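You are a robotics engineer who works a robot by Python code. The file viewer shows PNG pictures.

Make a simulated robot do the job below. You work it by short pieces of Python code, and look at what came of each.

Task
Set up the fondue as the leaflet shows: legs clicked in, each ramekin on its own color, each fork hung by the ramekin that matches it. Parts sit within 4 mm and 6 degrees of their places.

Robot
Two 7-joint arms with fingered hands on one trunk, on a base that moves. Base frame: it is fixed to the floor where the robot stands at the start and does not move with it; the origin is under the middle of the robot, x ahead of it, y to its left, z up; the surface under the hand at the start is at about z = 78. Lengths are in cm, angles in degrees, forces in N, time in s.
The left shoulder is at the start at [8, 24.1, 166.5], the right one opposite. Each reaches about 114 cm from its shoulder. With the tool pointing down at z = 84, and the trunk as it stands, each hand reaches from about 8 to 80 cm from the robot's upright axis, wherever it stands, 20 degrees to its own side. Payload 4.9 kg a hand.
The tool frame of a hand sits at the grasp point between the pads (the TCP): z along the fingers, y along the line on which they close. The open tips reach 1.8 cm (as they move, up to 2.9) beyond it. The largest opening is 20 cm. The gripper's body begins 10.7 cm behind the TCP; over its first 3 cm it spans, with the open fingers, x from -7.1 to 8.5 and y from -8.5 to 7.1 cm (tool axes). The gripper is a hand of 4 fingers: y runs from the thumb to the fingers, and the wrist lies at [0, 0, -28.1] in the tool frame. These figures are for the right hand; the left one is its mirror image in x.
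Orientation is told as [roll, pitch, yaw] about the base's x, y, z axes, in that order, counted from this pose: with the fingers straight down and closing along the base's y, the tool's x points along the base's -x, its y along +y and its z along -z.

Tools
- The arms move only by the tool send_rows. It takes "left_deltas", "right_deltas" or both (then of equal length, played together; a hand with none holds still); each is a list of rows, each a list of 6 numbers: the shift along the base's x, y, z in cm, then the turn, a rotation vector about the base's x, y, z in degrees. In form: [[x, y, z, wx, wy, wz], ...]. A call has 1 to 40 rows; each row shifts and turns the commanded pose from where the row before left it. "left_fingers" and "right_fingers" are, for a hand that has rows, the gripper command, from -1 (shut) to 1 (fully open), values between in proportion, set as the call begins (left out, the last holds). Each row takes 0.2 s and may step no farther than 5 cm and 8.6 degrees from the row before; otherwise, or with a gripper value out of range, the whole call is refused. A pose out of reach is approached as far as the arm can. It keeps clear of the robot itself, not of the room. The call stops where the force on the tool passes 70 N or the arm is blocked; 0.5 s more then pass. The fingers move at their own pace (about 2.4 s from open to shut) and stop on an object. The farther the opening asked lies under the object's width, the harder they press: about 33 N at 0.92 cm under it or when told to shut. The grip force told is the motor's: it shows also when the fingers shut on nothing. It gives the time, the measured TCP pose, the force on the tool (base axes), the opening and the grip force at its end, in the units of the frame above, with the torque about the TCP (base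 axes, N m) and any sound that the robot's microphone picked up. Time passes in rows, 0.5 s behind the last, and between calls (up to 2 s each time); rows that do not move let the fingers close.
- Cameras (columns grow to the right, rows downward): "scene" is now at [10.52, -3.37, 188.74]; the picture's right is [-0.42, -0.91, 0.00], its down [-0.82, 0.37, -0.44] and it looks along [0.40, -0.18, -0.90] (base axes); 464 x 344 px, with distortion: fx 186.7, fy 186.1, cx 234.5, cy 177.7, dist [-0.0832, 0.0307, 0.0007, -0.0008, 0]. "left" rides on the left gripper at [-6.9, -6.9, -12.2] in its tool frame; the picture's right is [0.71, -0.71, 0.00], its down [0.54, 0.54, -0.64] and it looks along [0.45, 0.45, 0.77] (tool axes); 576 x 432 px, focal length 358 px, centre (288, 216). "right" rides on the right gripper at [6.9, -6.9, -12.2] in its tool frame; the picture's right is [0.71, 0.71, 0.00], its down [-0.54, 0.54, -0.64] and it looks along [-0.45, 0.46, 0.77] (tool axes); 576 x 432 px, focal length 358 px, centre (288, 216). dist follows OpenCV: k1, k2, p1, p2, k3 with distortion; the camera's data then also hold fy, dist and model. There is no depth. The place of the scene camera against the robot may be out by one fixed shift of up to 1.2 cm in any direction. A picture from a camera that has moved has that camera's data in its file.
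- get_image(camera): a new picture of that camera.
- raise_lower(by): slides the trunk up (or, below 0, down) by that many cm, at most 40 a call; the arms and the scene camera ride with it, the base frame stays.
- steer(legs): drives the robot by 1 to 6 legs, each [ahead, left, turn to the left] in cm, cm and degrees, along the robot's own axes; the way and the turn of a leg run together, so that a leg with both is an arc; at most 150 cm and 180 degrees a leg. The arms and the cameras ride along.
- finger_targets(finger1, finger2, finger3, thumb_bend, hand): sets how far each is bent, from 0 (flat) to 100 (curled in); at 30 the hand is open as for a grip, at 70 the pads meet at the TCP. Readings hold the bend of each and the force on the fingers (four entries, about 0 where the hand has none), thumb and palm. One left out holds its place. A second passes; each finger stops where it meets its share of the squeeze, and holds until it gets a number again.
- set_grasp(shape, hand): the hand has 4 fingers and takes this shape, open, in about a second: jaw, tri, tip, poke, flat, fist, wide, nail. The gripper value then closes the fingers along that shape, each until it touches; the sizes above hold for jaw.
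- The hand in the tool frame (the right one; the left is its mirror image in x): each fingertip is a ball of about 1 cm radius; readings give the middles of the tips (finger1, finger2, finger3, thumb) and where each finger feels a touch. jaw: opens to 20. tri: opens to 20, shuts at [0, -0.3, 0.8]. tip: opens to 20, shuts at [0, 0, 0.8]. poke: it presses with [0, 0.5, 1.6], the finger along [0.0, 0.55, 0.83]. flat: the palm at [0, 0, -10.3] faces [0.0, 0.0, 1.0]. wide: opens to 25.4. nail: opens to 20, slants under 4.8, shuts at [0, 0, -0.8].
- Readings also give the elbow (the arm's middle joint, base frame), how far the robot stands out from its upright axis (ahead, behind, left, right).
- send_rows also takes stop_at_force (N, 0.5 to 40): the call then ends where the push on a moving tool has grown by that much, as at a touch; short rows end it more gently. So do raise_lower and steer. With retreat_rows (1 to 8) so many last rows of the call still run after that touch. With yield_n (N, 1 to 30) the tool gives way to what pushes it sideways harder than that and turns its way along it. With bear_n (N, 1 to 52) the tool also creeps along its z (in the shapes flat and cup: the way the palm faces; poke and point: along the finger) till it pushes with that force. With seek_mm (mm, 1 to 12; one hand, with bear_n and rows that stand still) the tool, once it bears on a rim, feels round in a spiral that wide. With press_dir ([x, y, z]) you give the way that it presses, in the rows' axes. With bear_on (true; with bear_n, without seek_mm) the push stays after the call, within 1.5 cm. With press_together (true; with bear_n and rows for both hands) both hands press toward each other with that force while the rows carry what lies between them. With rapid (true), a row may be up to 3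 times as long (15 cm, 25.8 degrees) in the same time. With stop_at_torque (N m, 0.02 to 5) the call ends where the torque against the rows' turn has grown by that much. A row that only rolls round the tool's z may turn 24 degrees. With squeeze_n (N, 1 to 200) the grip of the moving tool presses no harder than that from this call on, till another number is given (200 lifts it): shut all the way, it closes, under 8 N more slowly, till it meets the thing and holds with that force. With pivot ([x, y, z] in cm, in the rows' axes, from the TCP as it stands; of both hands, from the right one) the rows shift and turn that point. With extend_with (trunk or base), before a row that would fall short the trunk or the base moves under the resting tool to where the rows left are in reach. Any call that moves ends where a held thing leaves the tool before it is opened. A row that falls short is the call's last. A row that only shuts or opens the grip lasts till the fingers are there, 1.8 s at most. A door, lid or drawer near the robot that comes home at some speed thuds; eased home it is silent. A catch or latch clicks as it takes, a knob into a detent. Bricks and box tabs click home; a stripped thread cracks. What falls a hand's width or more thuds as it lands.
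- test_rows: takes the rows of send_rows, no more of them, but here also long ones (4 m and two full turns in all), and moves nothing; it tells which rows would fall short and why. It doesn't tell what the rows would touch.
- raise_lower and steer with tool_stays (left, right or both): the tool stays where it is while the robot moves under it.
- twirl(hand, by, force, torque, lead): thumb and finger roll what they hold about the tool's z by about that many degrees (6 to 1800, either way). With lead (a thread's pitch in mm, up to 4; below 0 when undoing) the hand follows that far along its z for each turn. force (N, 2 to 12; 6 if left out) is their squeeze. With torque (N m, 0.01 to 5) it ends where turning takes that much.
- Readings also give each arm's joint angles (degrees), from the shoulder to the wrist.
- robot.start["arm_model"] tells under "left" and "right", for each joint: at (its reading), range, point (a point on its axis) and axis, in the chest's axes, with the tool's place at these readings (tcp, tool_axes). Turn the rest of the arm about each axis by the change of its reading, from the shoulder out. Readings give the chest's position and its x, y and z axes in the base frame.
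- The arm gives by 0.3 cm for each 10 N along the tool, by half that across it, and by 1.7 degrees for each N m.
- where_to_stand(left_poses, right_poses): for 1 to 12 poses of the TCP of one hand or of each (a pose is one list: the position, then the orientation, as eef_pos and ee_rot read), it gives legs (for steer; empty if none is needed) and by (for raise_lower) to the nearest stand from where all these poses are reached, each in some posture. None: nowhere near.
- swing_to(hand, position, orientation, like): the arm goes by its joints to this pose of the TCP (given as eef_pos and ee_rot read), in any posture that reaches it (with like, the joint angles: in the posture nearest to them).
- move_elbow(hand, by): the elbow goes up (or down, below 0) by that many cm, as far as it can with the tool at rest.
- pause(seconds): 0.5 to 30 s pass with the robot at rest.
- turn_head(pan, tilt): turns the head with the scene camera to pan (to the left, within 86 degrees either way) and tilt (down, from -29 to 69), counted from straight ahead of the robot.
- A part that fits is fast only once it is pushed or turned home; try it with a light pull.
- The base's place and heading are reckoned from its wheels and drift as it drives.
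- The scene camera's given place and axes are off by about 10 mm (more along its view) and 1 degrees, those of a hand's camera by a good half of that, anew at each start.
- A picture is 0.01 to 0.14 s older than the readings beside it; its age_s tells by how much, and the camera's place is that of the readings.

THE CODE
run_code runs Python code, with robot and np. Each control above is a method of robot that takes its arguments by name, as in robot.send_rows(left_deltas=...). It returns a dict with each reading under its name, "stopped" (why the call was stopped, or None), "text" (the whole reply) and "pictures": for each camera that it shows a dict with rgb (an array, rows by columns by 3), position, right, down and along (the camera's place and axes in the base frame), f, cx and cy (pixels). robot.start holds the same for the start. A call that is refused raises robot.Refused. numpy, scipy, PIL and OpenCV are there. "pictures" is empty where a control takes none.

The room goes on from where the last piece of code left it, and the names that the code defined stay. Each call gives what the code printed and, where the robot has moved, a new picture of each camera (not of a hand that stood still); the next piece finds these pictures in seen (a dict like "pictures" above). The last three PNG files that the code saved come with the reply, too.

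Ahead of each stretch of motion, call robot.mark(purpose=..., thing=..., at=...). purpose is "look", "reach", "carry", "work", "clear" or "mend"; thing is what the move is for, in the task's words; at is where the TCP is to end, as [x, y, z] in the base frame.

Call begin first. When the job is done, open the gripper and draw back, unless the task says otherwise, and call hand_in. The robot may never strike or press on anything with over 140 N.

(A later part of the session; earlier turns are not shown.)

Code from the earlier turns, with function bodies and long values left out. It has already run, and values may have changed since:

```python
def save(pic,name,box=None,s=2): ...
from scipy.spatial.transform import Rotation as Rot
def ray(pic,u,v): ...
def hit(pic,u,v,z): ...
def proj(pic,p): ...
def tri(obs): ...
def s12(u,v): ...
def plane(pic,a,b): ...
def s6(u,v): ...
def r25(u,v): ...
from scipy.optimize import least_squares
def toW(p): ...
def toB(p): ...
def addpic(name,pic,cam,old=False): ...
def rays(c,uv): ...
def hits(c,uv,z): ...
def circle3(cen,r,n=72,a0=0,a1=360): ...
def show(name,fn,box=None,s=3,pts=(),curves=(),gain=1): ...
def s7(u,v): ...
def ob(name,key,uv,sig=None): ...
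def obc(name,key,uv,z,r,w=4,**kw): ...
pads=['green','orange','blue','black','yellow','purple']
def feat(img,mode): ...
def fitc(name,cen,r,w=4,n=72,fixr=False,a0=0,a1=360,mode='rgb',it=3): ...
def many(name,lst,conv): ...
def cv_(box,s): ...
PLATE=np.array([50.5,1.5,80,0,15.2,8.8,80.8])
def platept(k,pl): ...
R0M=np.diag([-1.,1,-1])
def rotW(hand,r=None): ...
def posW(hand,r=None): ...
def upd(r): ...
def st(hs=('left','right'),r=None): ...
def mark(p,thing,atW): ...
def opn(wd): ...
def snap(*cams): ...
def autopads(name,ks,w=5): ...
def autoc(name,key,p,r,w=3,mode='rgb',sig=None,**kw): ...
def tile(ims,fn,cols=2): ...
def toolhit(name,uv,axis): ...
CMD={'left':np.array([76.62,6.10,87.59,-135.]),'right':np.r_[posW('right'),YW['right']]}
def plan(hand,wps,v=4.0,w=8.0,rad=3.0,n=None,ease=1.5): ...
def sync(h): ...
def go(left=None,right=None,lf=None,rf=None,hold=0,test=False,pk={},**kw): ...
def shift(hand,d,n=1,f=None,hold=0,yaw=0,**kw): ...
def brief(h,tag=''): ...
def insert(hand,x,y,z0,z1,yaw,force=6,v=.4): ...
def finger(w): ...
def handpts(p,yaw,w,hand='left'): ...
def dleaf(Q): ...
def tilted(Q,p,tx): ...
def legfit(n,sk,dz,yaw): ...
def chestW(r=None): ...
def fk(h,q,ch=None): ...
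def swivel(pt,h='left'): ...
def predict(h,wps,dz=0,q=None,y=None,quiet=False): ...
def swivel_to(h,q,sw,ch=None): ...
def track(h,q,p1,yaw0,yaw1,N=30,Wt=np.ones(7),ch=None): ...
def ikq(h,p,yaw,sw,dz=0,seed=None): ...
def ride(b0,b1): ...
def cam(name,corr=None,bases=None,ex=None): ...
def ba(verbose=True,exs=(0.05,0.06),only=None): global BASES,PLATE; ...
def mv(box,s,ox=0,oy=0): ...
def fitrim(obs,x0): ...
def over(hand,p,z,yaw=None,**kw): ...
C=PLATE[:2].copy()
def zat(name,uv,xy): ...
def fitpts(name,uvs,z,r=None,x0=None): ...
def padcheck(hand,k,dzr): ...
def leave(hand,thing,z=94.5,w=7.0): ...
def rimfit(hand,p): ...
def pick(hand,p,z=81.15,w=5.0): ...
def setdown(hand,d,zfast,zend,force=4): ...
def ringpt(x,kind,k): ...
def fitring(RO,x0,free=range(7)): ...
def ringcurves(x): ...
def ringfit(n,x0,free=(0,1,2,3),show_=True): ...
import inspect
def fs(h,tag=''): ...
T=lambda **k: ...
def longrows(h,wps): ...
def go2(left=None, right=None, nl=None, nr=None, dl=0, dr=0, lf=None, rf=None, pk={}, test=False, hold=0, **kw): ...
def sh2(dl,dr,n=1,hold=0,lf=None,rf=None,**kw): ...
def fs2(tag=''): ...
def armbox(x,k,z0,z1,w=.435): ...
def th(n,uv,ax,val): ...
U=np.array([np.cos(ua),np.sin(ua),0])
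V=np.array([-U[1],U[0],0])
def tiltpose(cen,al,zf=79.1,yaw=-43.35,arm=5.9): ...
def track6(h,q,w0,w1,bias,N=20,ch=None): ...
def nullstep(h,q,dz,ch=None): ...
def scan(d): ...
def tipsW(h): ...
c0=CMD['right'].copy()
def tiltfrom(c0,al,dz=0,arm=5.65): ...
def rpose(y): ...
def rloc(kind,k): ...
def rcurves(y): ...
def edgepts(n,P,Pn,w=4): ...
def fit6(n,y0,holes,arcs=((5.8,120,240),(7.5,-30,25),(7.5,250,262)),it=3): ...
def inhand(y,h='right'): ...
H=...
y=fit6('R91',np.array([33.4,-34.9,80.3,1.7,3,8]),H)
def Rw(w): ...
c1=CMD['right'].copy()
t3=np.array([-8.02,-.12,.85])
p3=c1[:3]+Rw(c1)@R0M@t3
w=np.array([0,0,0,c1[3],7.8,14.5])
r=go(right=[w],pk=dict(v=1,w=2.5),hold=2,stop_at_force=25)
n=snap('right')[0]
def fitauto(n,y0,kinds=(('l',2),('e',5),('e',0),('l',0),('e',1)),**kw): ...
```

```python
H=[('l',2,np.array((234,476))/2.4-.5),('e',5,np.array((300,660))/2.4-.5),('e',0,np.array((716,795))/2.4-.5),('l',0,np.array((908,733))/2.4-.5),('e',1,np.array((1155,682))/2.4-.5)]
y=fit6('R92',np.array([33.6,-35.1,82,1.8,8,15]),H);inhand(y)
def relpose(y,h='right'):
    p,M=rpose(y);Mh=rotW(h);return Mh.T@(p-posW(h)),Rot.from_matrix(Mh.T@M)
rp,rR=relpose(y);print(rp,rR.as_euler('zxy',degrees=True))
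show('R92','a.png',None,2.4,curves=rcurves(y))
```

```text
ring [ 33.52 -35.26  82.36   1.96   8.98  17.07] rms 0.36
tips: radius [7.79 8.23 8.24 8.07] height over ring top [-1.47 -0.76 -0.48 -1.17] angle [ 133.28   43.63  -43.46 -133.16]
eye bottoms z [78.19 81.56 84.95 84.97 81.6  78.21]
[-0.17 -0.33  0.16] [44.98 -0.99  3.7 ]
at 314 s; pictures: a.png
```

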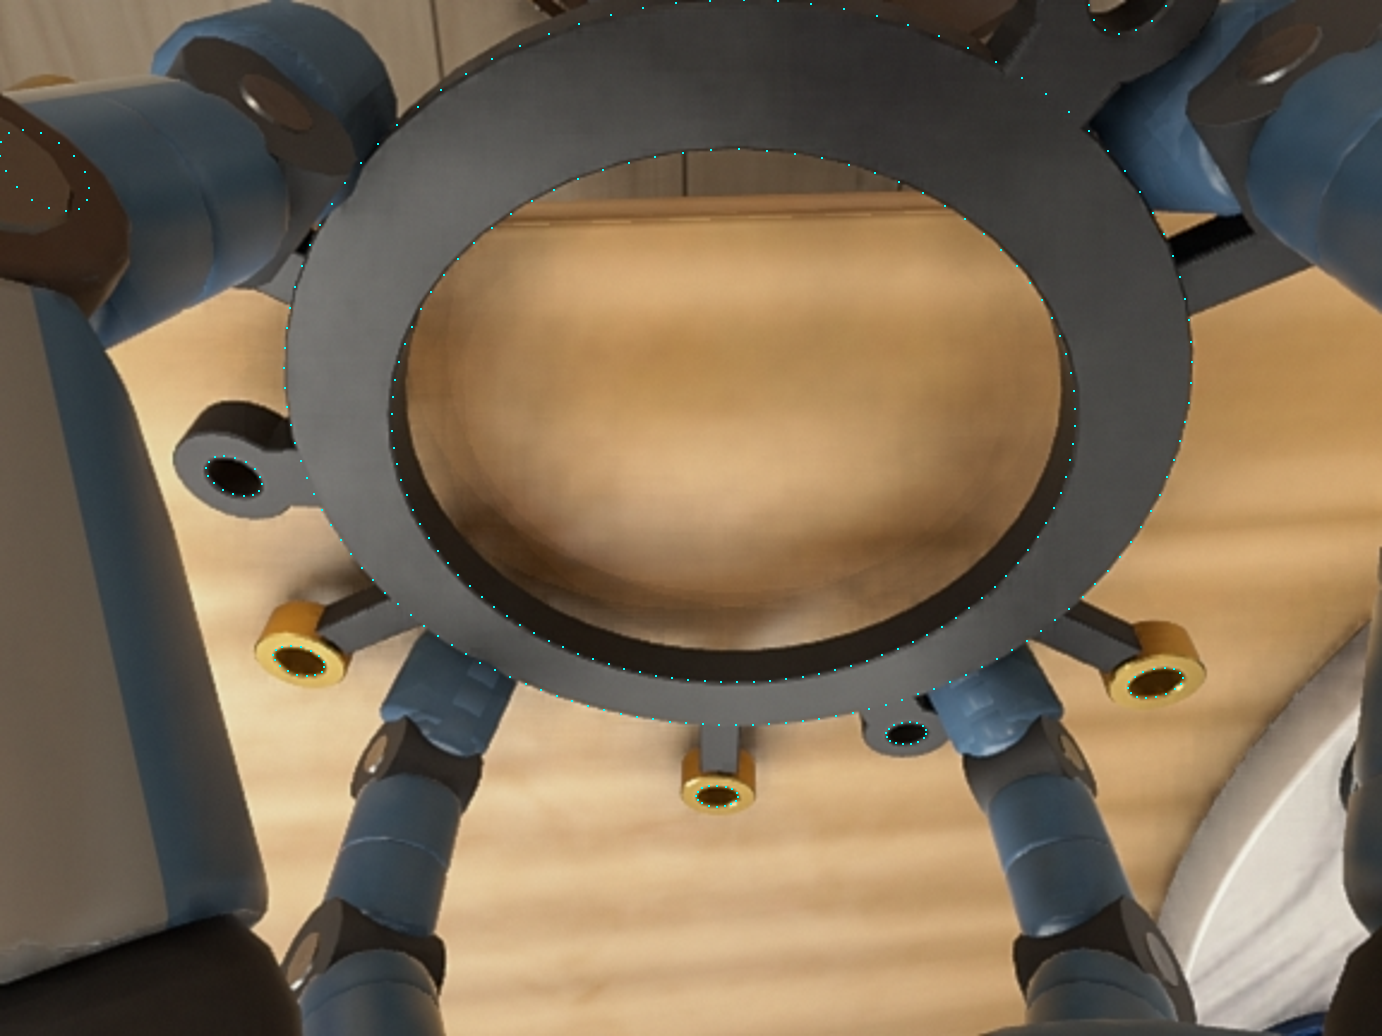

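```python
w=np.array([0,0,0,c1[3],9.6,17.8]);w[:3]=np.r_[p3[:2],78.88]-Rw(w)@R0M@t3
r=go(right=[w],pk=dict(v=1,w=2.5),stop_at_force=25);fs('right','tip20')
r=shift('right',[0,0,0],2,f=opn(13.2),squeeze_n=13);fs('right','firm');print(r.get('right_touch'))
ff=np.array(r['right_finger forces'])[[0,1,2,4]]
if ff.min()>4 and not r['stopped']:
    # level the ring: hand tilt that undoes the ring's tilt in the hand
    Mh=Rot.from_euler('z',1.6,degrees=True)*rR.inv();Mm=Mh.as_matrix();yw=np.degrees(np.arctan2(Mm[1,0],Mm[0,0]));tl=(Mh*Rot.from_euler('z',-yw,degrees=True)).as_rotvec(degrees=True);print(yw,tl)
    r=go(right=[(36.2,-35.0,83.3,yw,tl[0],tl[1])],pk=dict(v=1,w=3.5),hold=3);fs('right','level');print(r.get('right_touch'))
n=snap('right')[0];show(n,'a.png',None,2.4)
```

```text
tip20 pos [ 34.   -35.17  82.52] F [-0.89  1.1   0.6 ] T [-0.45 -0.58  0.13] w 14.24 gf 6.8 ff [10.1, 5.3, 7.1, 0.0, 3.7, 0.0] tips [[8.15, -0.13, 0.77], [0.03, 7.88, 0.75], [-7.98, -0.16, 0.88], [0.01, -8.45, 0.87]] None None
firm pos [ 33.98 -35.16  82.51] F [-0.16  0.75  0.19] T [-0.39 -0.57  0.06] w 14.07 gf 12.7 ff [14.8, 10.0, 11.7, 0.0, 9.1, 0.1] tips [[7.99, -0.11, 0.73], [0.0, 7.84, 0.78], [-7.98, -0.16, 0.88], [-0.01, -8.37, 0.79]] None None
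[[7.64, -0.07, 0.23], [0.09, 7.0, 0.68], [-7.3, -0.18, 0.68], [-0.16, -7.75, 0.48]]
-43.446960611998634 [-1.82 -3.36  0.03]
level pos [ 36.28 -35.04  83.45] F [-0.15  0.33 -8.01] T [0.03 0.   0.  ] w 14.05 gf 12.6 ff [13.5, 10.3, 12.6, 0.1, 9.6, 0.0] tips [[7.91, -0.19, 0.81], [0.0, 7.84, 0.78], [-7.98, -0.16, 0.88], [-0.01, -8.37, 0.79]] None None
[[7.57, -0.09, 0.15], [0.16, 7.05, 0.79], [-7.34, -0.15, 0.8], [-0.14, -7.69, 0.52]]
pics ['R93']
at 319 s; pictures: scene, right, a.png
```

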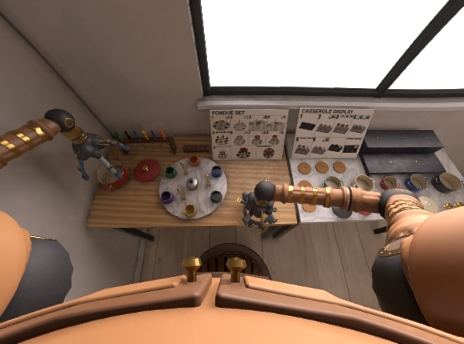

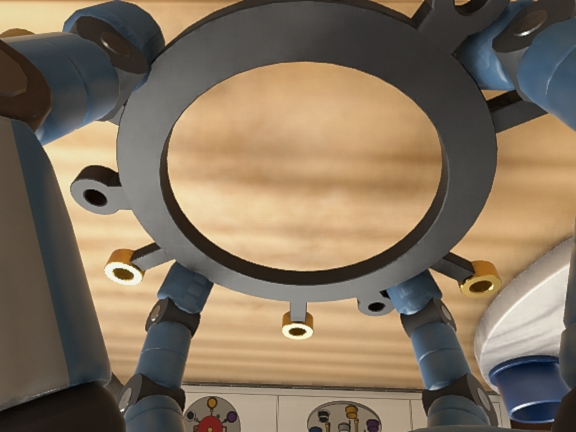

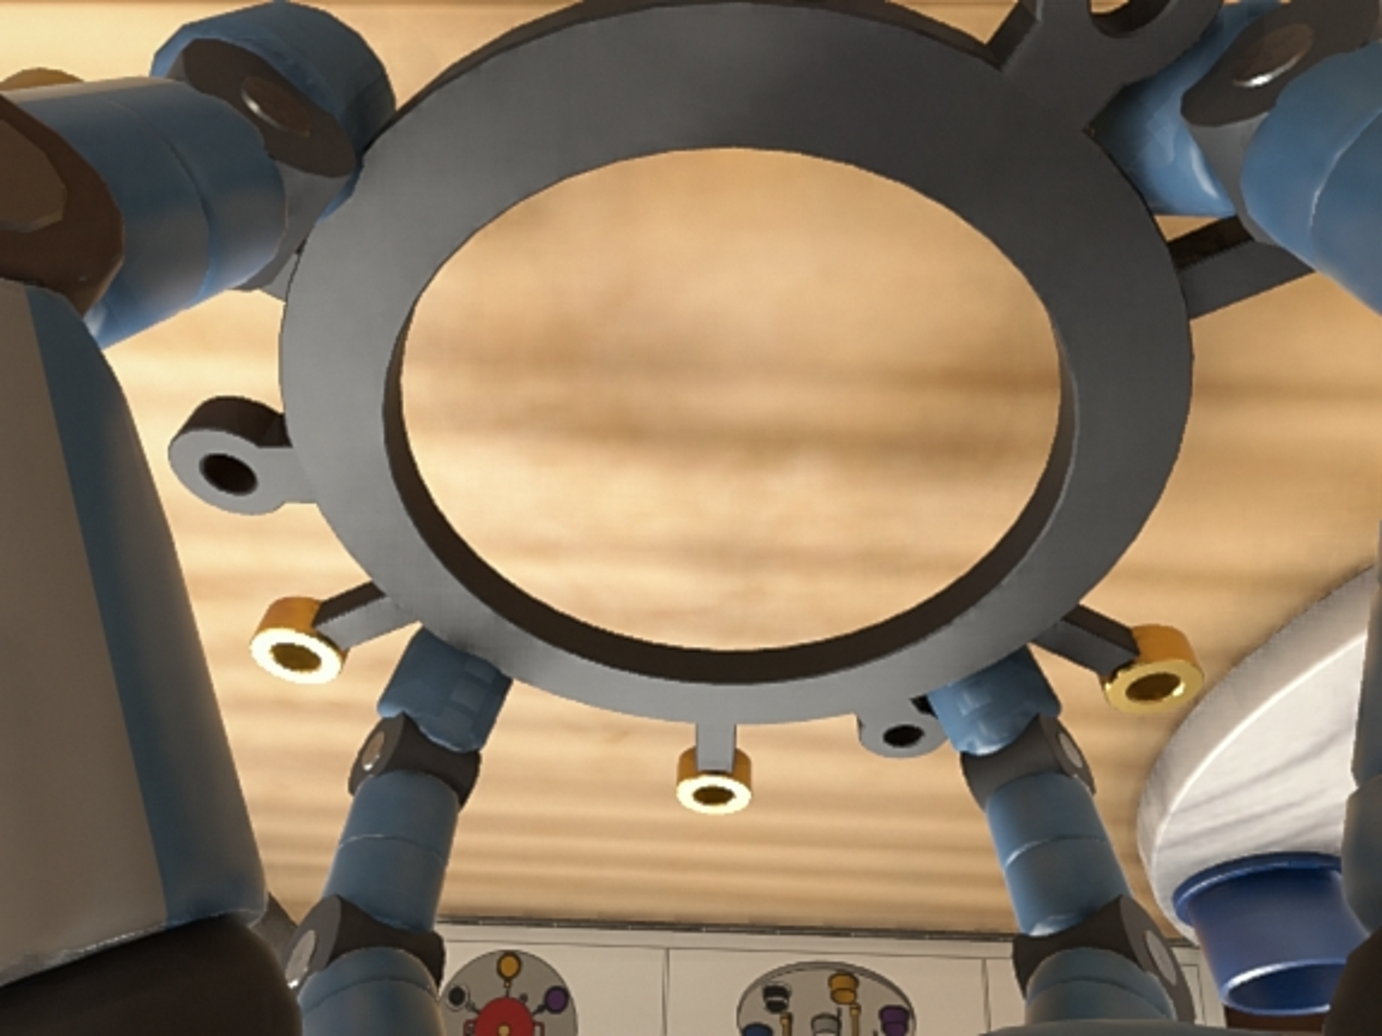

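```python
H=[('l',2,np.array((228,472))/2.4-.5),('e',5,np.array((296,657))/2.4-.5),('e',0,np.array((713.5,794))/2.4-.5),('l',0,np.array((903,735))/2.4-.5),('e',1,np.array((1153,686))/2.4-.5)]
y=fit6('R93',np.array([36,-35.1,83.6,1.8,0,0]),H);inhand(y)
rp,rR=relpose(y);print(rp,rR.as_euler('zxy',degrees=True));HOLES=H
def handfor(pc,theta=1.6):
    Mh=Rot.from_euler('z',theta,degrees=True)*rR.inv();Mm=Mh.as_matrix();yw=np.degrees(np.arctan2(Mm[1,0],Mm[0,0]));tl=(Mh*Rot.from_euler('z',-yw,degrees=True)).as_rotvec(degrees=True)
    return np.r_[np.array(pc)-Mm@rp,yw,tl[:2]]
wT=handfor([C[0],C[1],96.0]);print(wT,CMD['right'],[platept(k,PLATE) for k in ('s1','s2','s3')])
path=[np.r_[38,-32,91.5,wT[3:]],np.r_[42,-23,96.3,wT[3:]],wT]
go(right=path,test=True,pk=dict(v=2.5))
show('R93','a.png',None,2.4,curves=rcurves(y))
```

```text
ring [ 36.   -35.08  83.5    1.3    0.48   0.21] rms 0.26
tips: radius [7.66 8.07 8.2  8.15] height over ring top [-1.44 -0.71 -0.35 -0.97] angle [ 134.62   43.33  -44.61 -133.32]
eye bottoms z [82.63 82.74 82.78 82.71 82.61 82.56]
[-0.17 -0.21  0.07] [45.03 -0.9   4.19]
[ 51.43  -0.11  95.95 -43.49  -2.23  -3.66] [ 36.2  -35.    83.3  -43.45  -1.82  -3.36] [array([58.65,  4.46, 80.95]), array([51.4 , -8.95, 80.95]), array([43.41,  4.04, 80.95])]
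20 every row is in reach
at 319 s; pictures: scene, a.png
```

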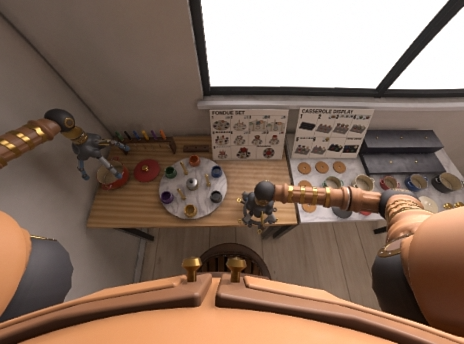

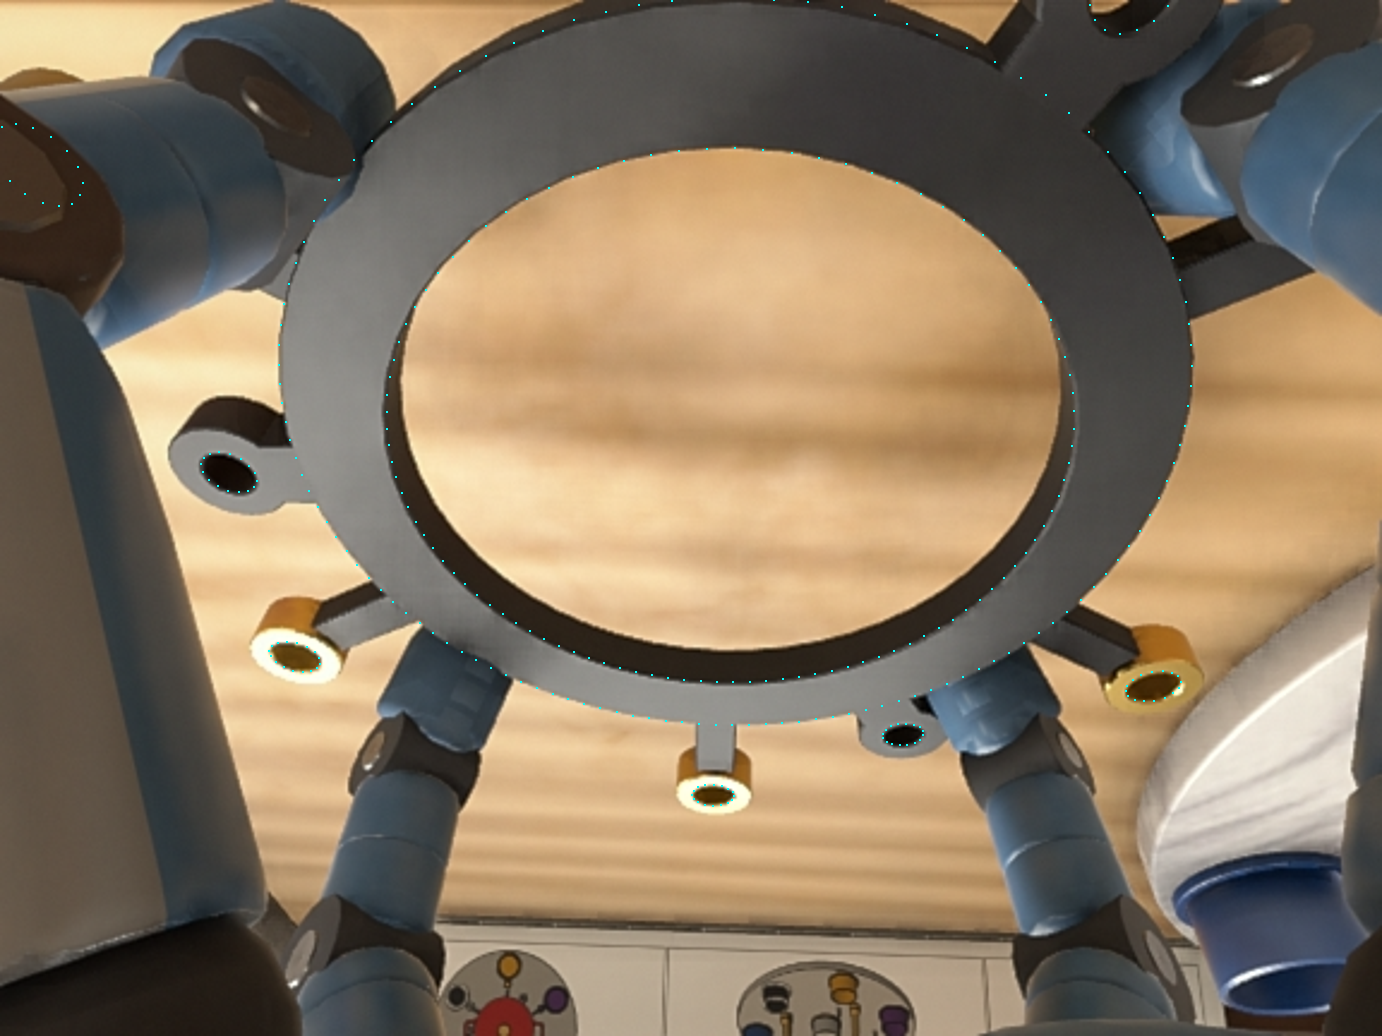

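```python
r=upd(robot.pause(seconds=2));n=snap('right')[0]
def holes(n,H):
    out=[];c=cam(n);p,M=rpose(np.r_[posW('right')+rotW('right')@rp,1.6,0,0])
    from scipy.ndimage import gaussian_filter
    import cv2
    a=cv2.cvtColor(cam('R93')['rgb'].astype(np.uint8),cv2.COLOR_RGB2GRAY).astype(np.float32);b=cv2.cvtColor(c['rgb'].astype(np.uint8),cv2.COLOR_RGB2GRAY).astype(np.float32)
    for k,i,uv in H:
        u,v=np.round(uv).astype(int);w=8 if i in(0,) else 11;hh=5 if i==0 else 7
        T=cv2.resize(a[v-hh:v+hh+1,u-w:u+w+1],None,fx=4,fy=4,interpolation=cv2.INTER_CUBIC);S=cv2.resize(b[v-hh-5:v+hh+6,u-w-5:u+w+6],None,fx=4,fy=4,interpolation=cv2.INTER_CUBIC)
        m=cv2.matchTemplate(S,T,cv2.TM_CCOEFF_NORMED);j=np.unravel_index(m.argmax(),m.shape);d=np.array([j[1],j[0]])/4-5;out.append((k,i,uv+d));print(k,i,d,round(float(m.max()),2),end='; ')
    print();return out
H2=holes(n,HOLES)
if max(np.abs(a[2]-b[2]).max() for a,b in zip(H2,HOLES))<.8:
    mark('carry','ring',handfor([C[0],C[1],92.0]))
    r=go(right=path,pk=dict(v=2.5,rad=5,ease=2.5),hold=2);fs('right','over legs')
    n=snap('right')[0];H2=holes(n,HOLES);y=fit6(n,np.r_[C[:2],96,1.6,0,0],H2);inhand(y)
    tipsL=[np.r_[platept(k,PLATE)[:2],92.25] for k in ('s1','s2','s3')]
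    show(n,'a.png',None,2.6,pts=tipsL)
```

```text
pics ['R94']
l 2 [-0.25  0.  ] 1.0; e 5 [-0.25  0.  ] 0.99; e 0 [ 0.   -0.25] 0.99; l 0 [ 0.   -0.25] 0.99; e 1 [ 0.   -0.25] 0.99; 
over legs pos [51.77 -0.19 96.21] F [ 0.03 -0.19 -7.62] T [ 0.01 -0.04  0.01] w 14.05 gf 13.1 ff [12.2, 9.7, 12.9, 0.0, 10.1, 0.0] tips [[7.91, -0.19, 0.81], [0.0, 7.84, 0.78], [-7.98, -0.16, 0.88], [0.04, -8.47, 0.81]] None None
pics ['R95']
l 2 [-1.25 -0.5 ] 0.99; e 5 [-1.25 -0.75] 0.97; e 0 [-1.5 -1. ] 0.91; l 0 [-1.75 -0.75] 0.91; e 1 [-1.25 -0.25] 0.91; 
ring [51.18 -0.32 96.24  1.05  0.09  0.41] rms 0.37
tips: radius [7.49 8.37 8.37 7.96] height over ring top [-1.44 -0.65 -0.3  -1.  ] angle [ 132.82   42.67  -42.2  -131.96]
eye bottoms z [95.32 95.38 95.47 95.49 95.43 95.35]
at 326 s; pictures: scene, right, a.png
```

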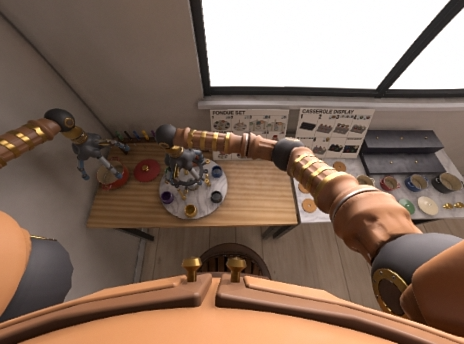

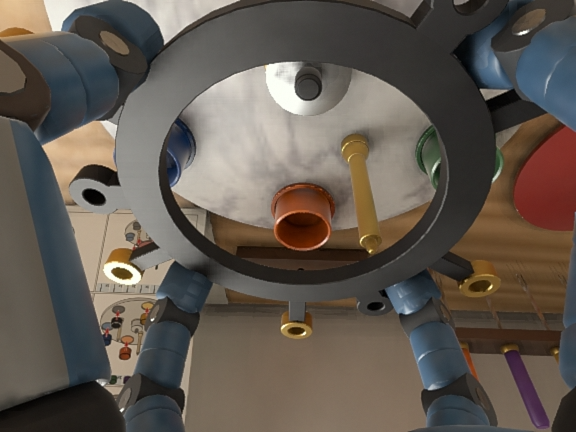

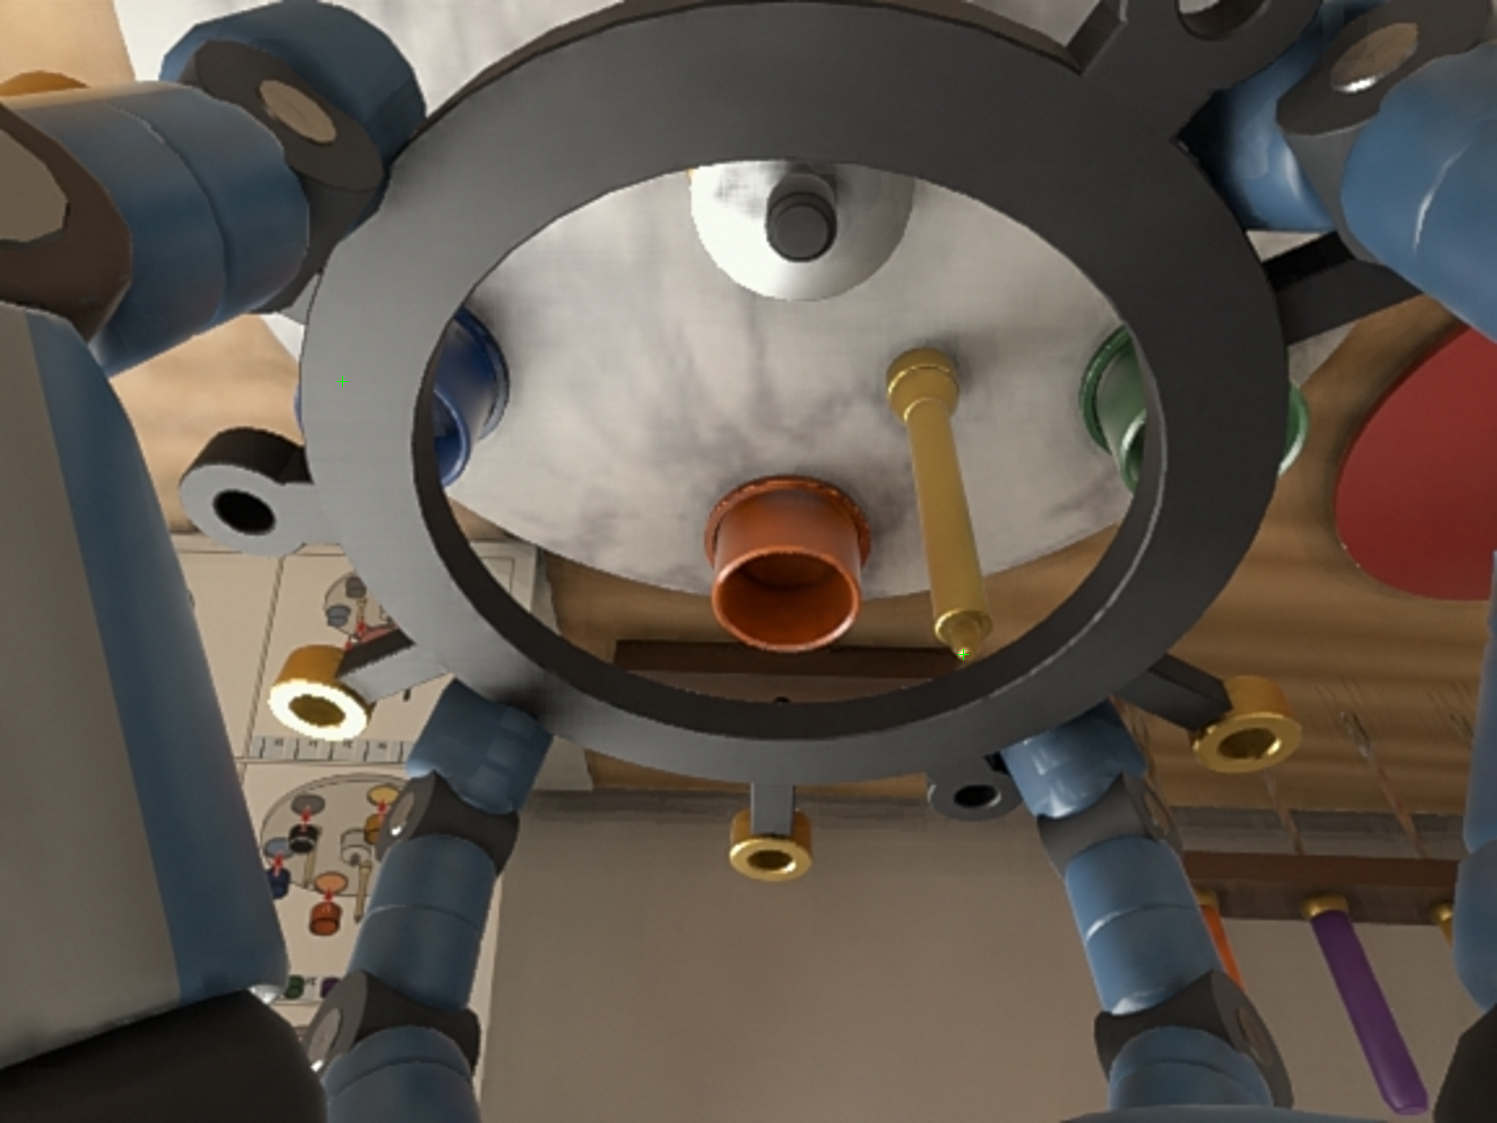

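```python
n='R95';c=cam(n)
H=[('l',2,np.array((244.5,512))/2.6-.5),('e',5,np.array((318.5,709))/2.6-.5),('e',0,np.array((771,859.5))/2.6-.5),('l',0,np.array((977,796.5))/2.6-.5),('e',1,np.array((1249,743))/2.6-.5)]
print([ (a[2]-b[2]).round(2) for a,b in zip(H,H2)])
y=fit6(n,y,H,arcs=((5.8,100,260),(5.8,-40,40),(7.5,-30,25),(7.5,250,262),(7.5,70,112)));inhand(y);print(relpose(y)[0],relpose(y)[1].as_euler('zxy',degrees=True))
p,M=rpose(y);print('lugs',[(p+M@rloc('l',k)).round(2) for k in range(3)])
s1=platept('s1',PLATE)
f=fitc(n,np.r_[platept('orange',PLATE)[:2],83.2],2.77,3,n=40,fixr=True,it=4) if 'orange' in str(inspect.getsource(platept))+str(globals().get('pads')) else None
print(f and (f['c'],f['res']),pads)
print('knob',hits(c,[np.array((801,228))/2.6-.5],85.6),'shoulder',hits(c,[np.array((963.5,627))/2.6-.5],91.2),'tip',hits(c,[np.array((964,654))/2.6-.5],92.25),s1)
tile([show(n,None,(330,120,410,320),5,pts=[np.r_[s1[:2],92.25]],curves=[circle3(np.r_[s1[:2],91.2],.6,30),circle3(np.r_[s1[:2],80.95],1.0,30)]+rcurves(y),gain=1.4),show(n,None,(250,50,360,260),5,curves=[circle3(np.r_[C[:2],85.6],.8,30),circle3(np.r_[platept('orange',PLATE)[:2],83.2],2.77,60)],gain=1.2)],'a.png')
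show(n,'b.png',None,2.6,curves=rcurves(y))
```

```text
[array([0.29, 0.76]), array([ 0.42, -0.31]), array([0.75, 0.74]), array([1.27, 0.85]), array([1.22, 0.19])]
ring [51.16 -0.32 96.29  1.27  0.2   0.51] rms 0.45
tips: radius [7.48 8.38 8.39 7.94] height over ring top [-1.51 -0.71 -0.33 -1.05] angle [ 132.48   42.37  -42.31 -132.08]
eye bottoms z [95.36 95.45 95.55 95.57 95.48 95.37]
[-0.35 -0.52  0.12] [44.8  -1.1   4.51]
lugs [array([58.7 ,  4.26, 96.24]), array([43.42,  3.92, 96.38]), array([51.35, -9.14, 96.26])]
(array([66.52,  0.33, 83.2 ]), np.float64(0.8321802995862935)) ['green', 'orange', 'blue', 'black', 'yellow', 'purple']
knob [[50.9  -0.01 85.6 ]] shoulder [[58.77  4.63 91.2 ]] tip [[58.62  4.48 92.25]] [58.65  4.46 80.95]
at 326 s; pictures: a.png, b.png
```

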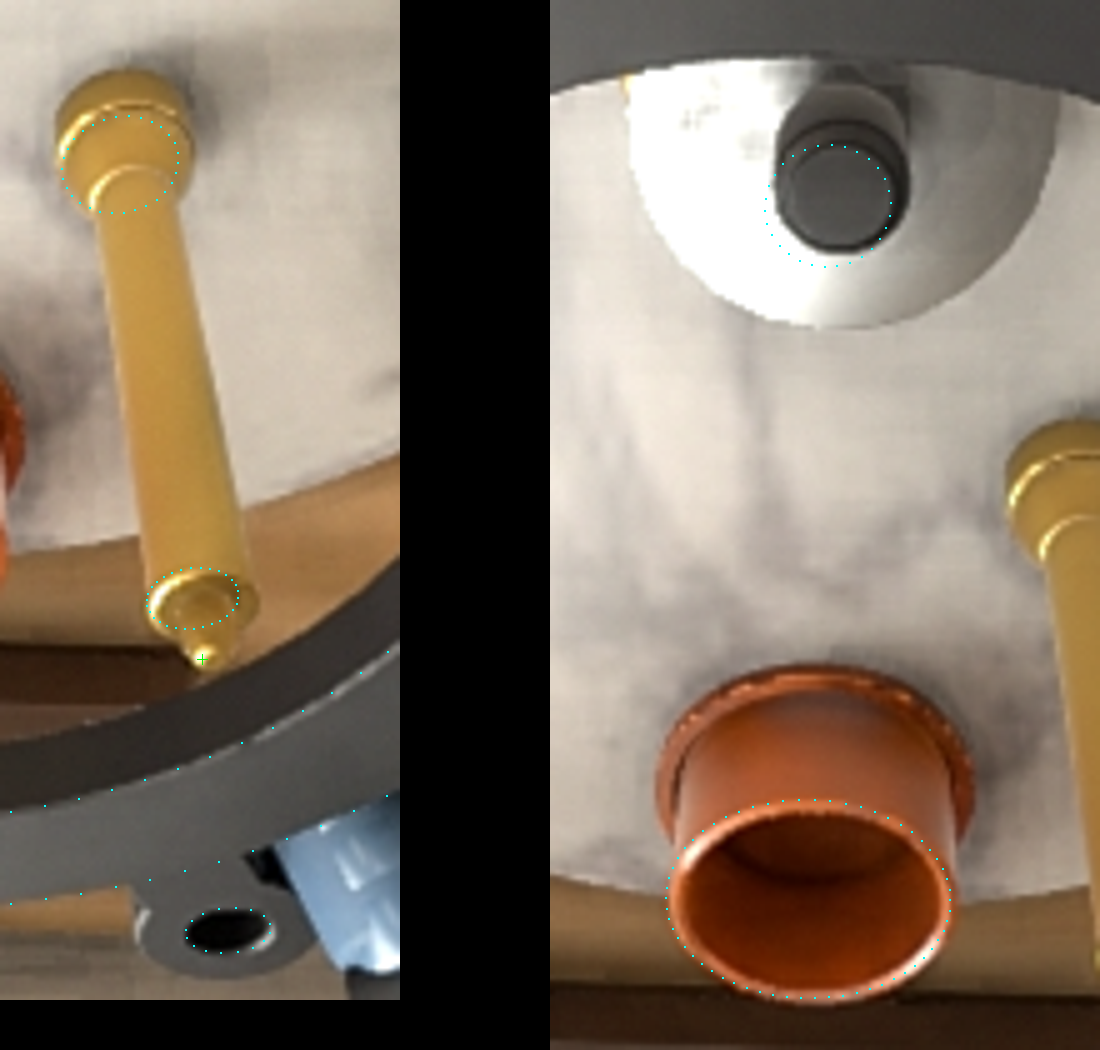

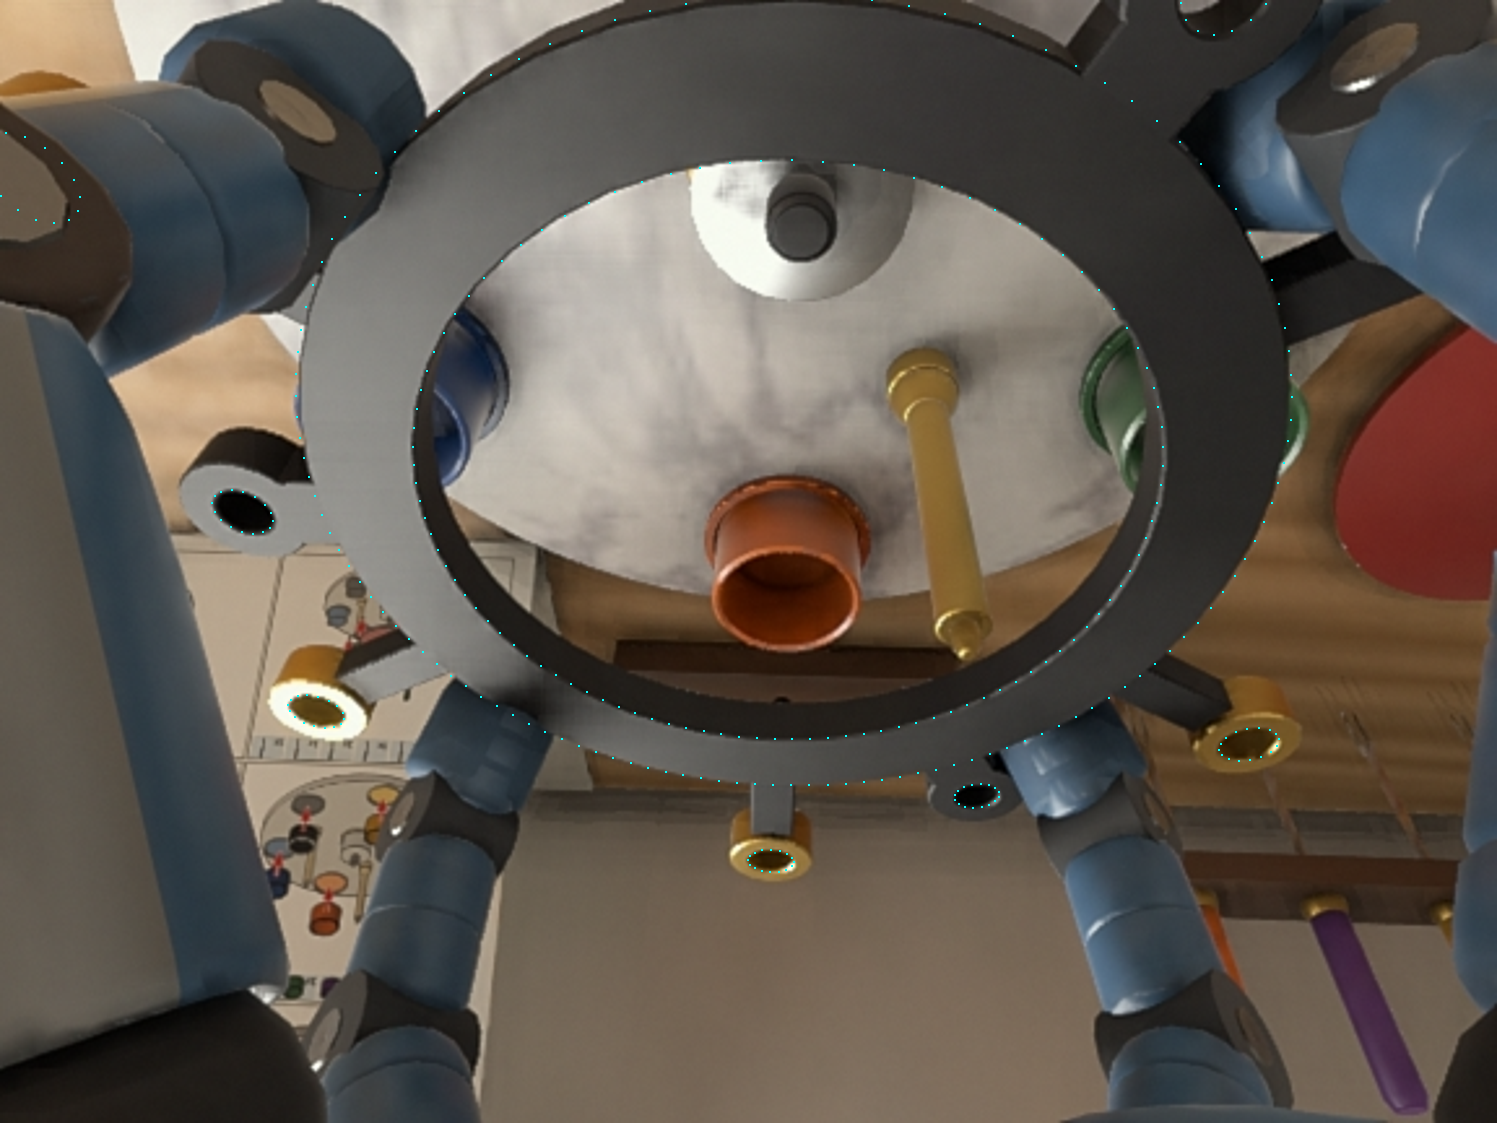

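```python
c=CMD['right'].copy()
w=c+[0,.3,93.7-y[2],.3,-.1,-.3]
r=go(right=[np.r_[w[:2],w[2]+1.2,w[3:]],w],pk=dict(v=1,rad=.5),hold=2);fs('right')
n=snap('right')[0];y2=fit6(n,y+[0,.3,93.7-y[2],.3,0,0],H,arcs=((5.8,100,260),(5.8,-40,40),(7.5,-30,25),(7.5,250,262),(7.5,70,112)))
p,M=rpose(y2);print('lugs',[(p+M@rloc('l',k)).round(2) for k in range(3)])
LG=[np.r_[platept(k,PLATE)[:2]+[.03,.13],92.25] for k in ('s1','s3','s2')];print(LG)
show(n,'a.png',None,2.6,pts=LG,curves=[circle3(np.r_[LG[0][:2],91.2],.7,30),circle3(np.r_[LG[0][:2],80.6],1.1,30),circle3(np.r_[LG[2][:2],91.2],.7,30),circle3(np.r_[C[0]+.03,C[1]+.13,85.6],.8,30),circle3(np.r_[platept('orange',PLATE)[:2]+[.03,.13],83.2],2.77,60)],gain=1.2)
```

```text
pos [51.52  0.22 93.36] F [ 0.27  0.09 -8.22] T [ 0.04 -0.03 -0.02] w 14.03 gf 13.1 ff [12.2, 9.6, 12.8, 0.0, 10.1, 0.0] tips [[7.91, -0.19, 0.81], [0.0, 7.84, 0.78], [-7.98, -0.16, 0.88], [0.04, -8.47, 0.81]] None None
pics ['R96']
ring [51.19  0.01 93.49  1.81 -0.02  0.  ] rms 0.44
lugs [array([58.68,  4.66, 93.49]), array([43.41,  4.18, 93.49]), array([51.46, -8.8 , 93.5 ])]
[array([58.68,  4.59, 92.25]), array([43.44,  4.17, 92.25]), array([51.43, -8.82, 92.25])]
at 327 s; pictures: scene, right, a.png
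```

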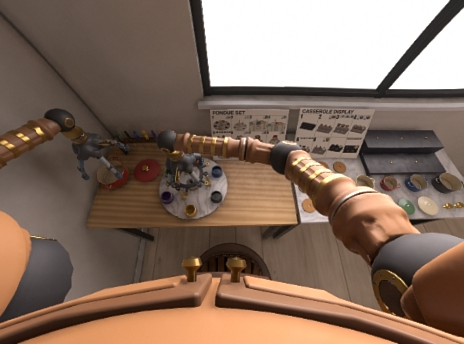

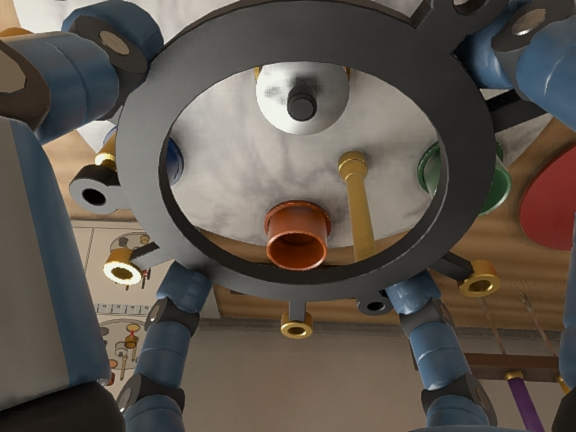

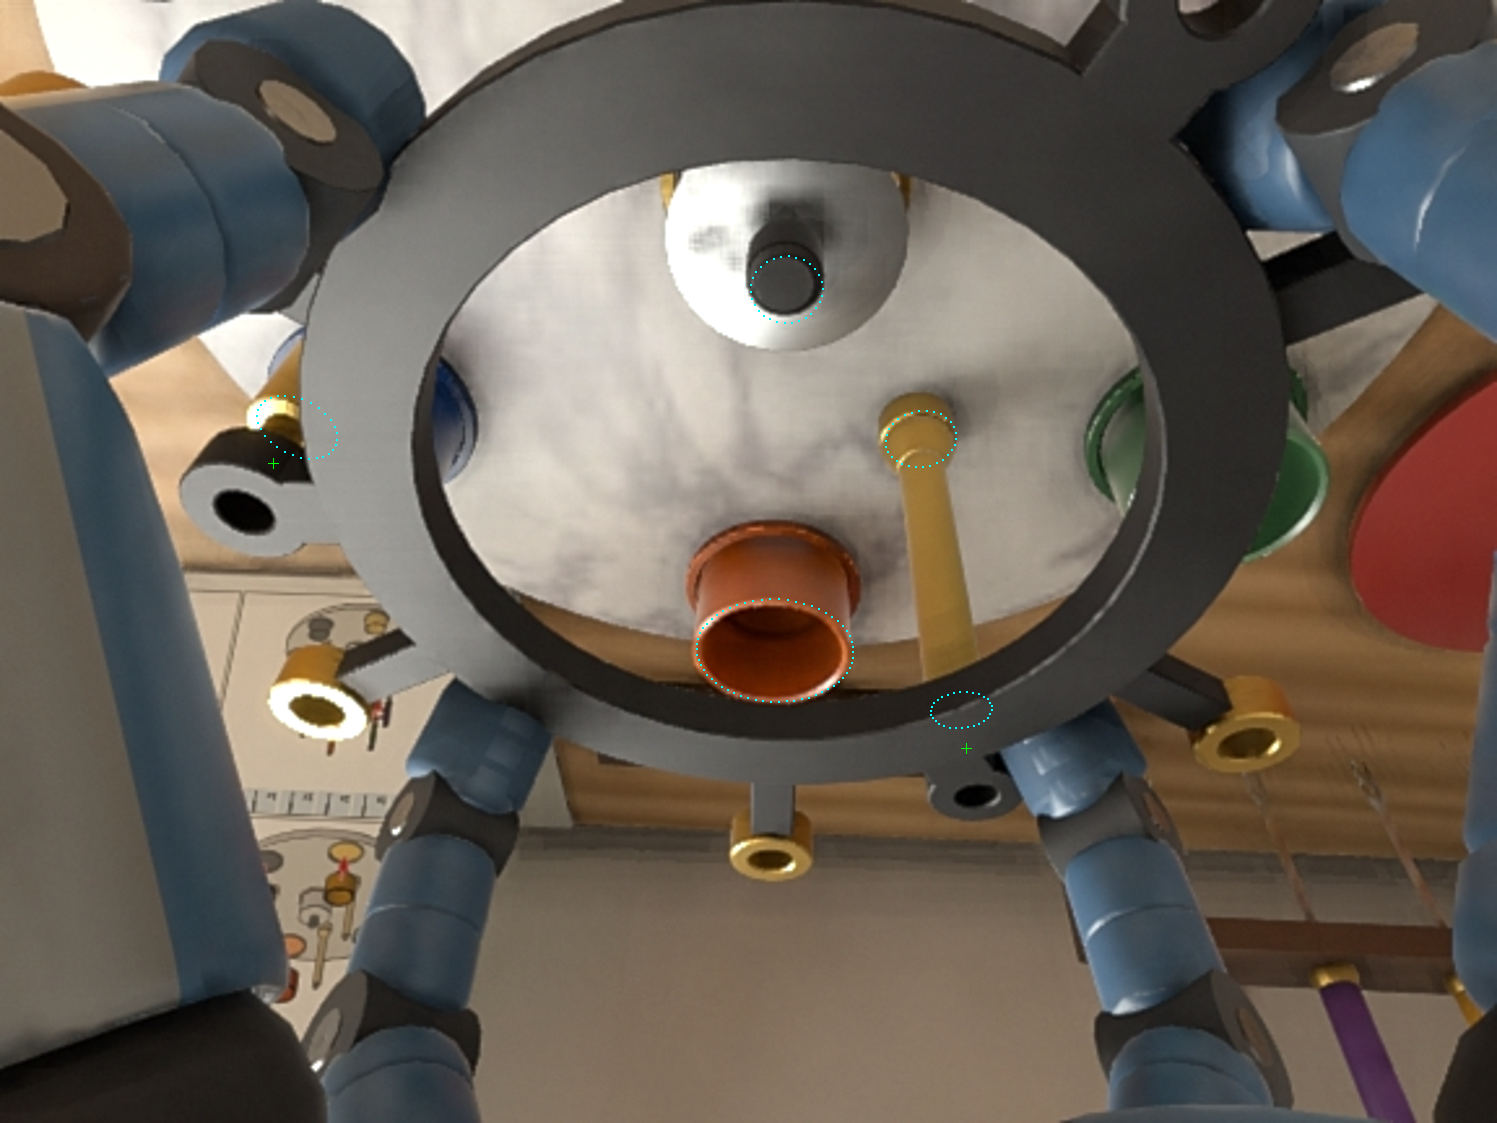

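```python
L2=(p+M@rloc('l',2));L0=p+M@rloc('l',0)
def legcurves(L): return [circle3(np.r_[L[:2],91.2],.72,40),circle3(np.r_[L[:2],90.9],.72,40),circle3(np.r_[L[:2],89],.68,40),circle3(np.r_[L[:2],92.66],1.0,50),circle3(np.r_[L[:2],93.49],1.0,50)]
tile([show(n,None,(60,115,150,225),7,gain=1.2),show(n,None,(60,115,150,225),7,curves=legcurves(L2),gain=1.2),show(n,None,(320,210,410,320),7,curves=legcurves(L0)+[circle3(np.r_[L0[:2],86],.68,40)],gain=1.4)],'a.png',cols=3)
```

```text
at 327 s; pictures: a.png
```

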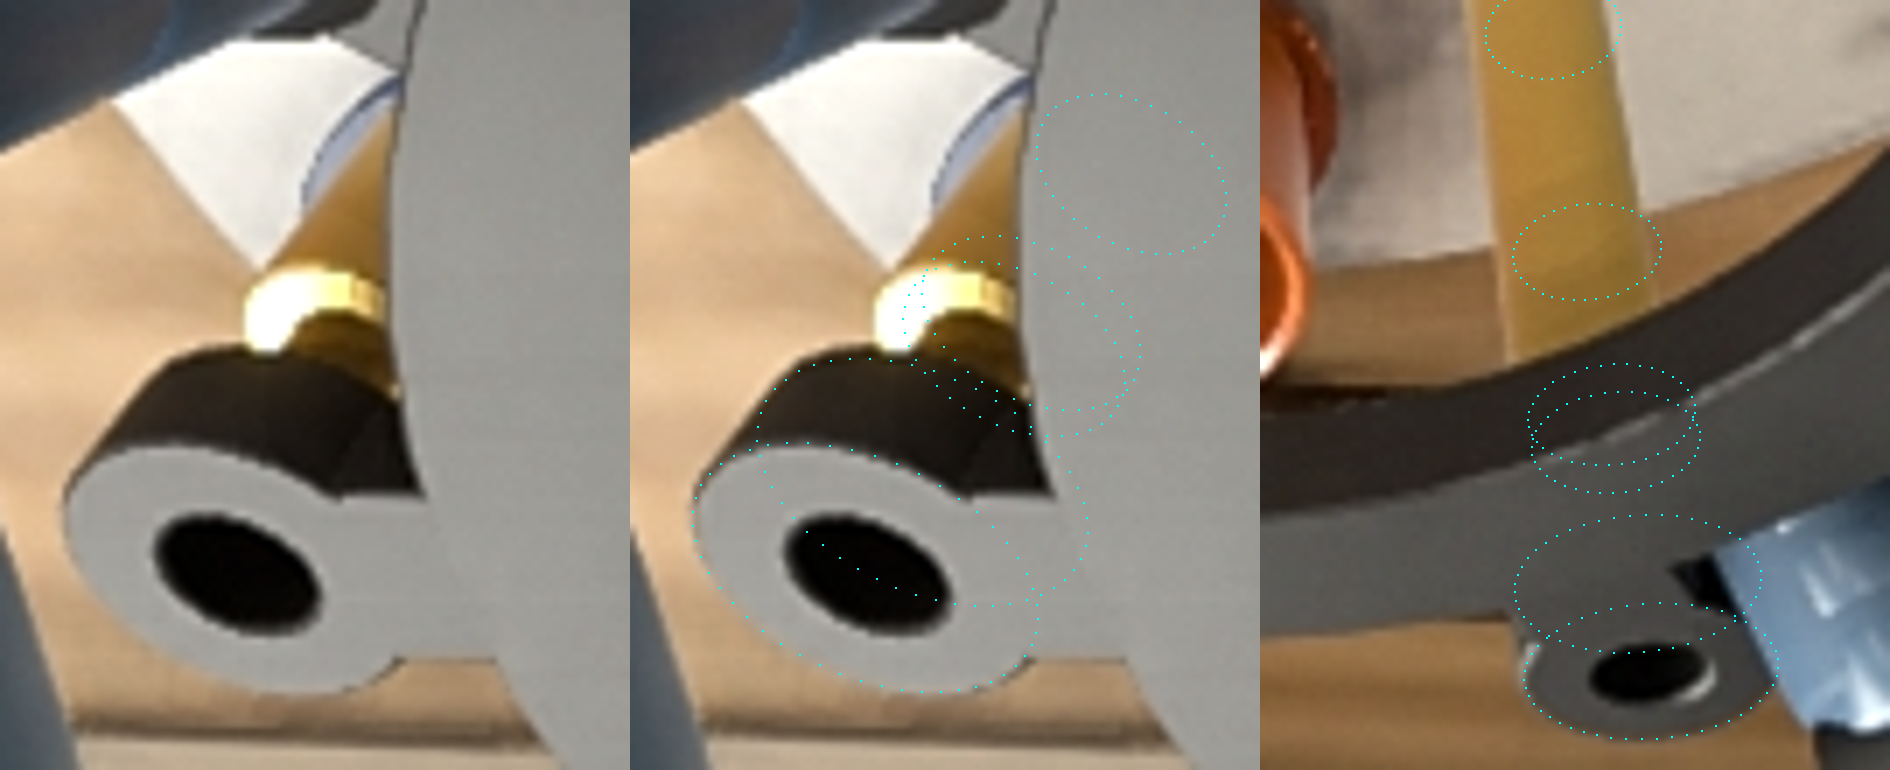

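```python
c=CMD['right'].copy()
r=go(right=[c+[-.03,-.15,-.25,0,0,0],c+[-.03,-.15,-1.95,0,0,0]],pk=dict(v=.3,rad=.1),stop_at_force=7);fs('right');print(r['text'].split('\n')[-1])
r=upd(robot.pause(seconds=.5));fs('right')
n=snap('right')[0];H3=holes(n,HOLES)
show(n,'a.png',None,2.6,gain=1.2)
```

```text
pos [51.48  0.15 92.16] F [-1.16  0.81 -4.7 ] T [-0.04 -0.11 -0.02] w 14.01 gf 12.7 ff [12.7, 9.6, 12.9, 0.0, 10.1, 0.1] tips [[7.92, -0.24, 0.87], [0.0, 7.68, 0.83], [-7.97, -0.32, 0.8], [0.04, -8.47, 0.81]] stopped in row 8 (right hand): the force on the tool changed by as much as was asked; the commanded pose now lies on the row's line, as far along as the tool got None
stopped in row 8 (right hand): the force on the tool changed by as much as was asked; the commanded pose now lies on the row's line, as far along as the tool got
 pos [51.47  0.11 92.17] F [-1.    1.13 -5.68] T [-0.03 -0.09 -0.04] w 14.01 gf 13.2 ff [12.9, 9.9, 12.8, 0.0, 10.0, 0.1] tips [[7.92, -0.24, 0.87], [0.0, 7.68, 0.83], [-7.97, -0.32, 0.8], [0.04, -8.47, 0.81]] None None
pics ['R97']
l 2 [-5.    3.25] 0.54; e 5 [-1.5 -0.5] 0.98; e 0 [-1.75 -0.75] 0.91; l 0 [-5.    2.75] 0.47; e 1 [-0.5  -0.25] 0.88;
at 330 s; pictures: scene, right, a.png
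```

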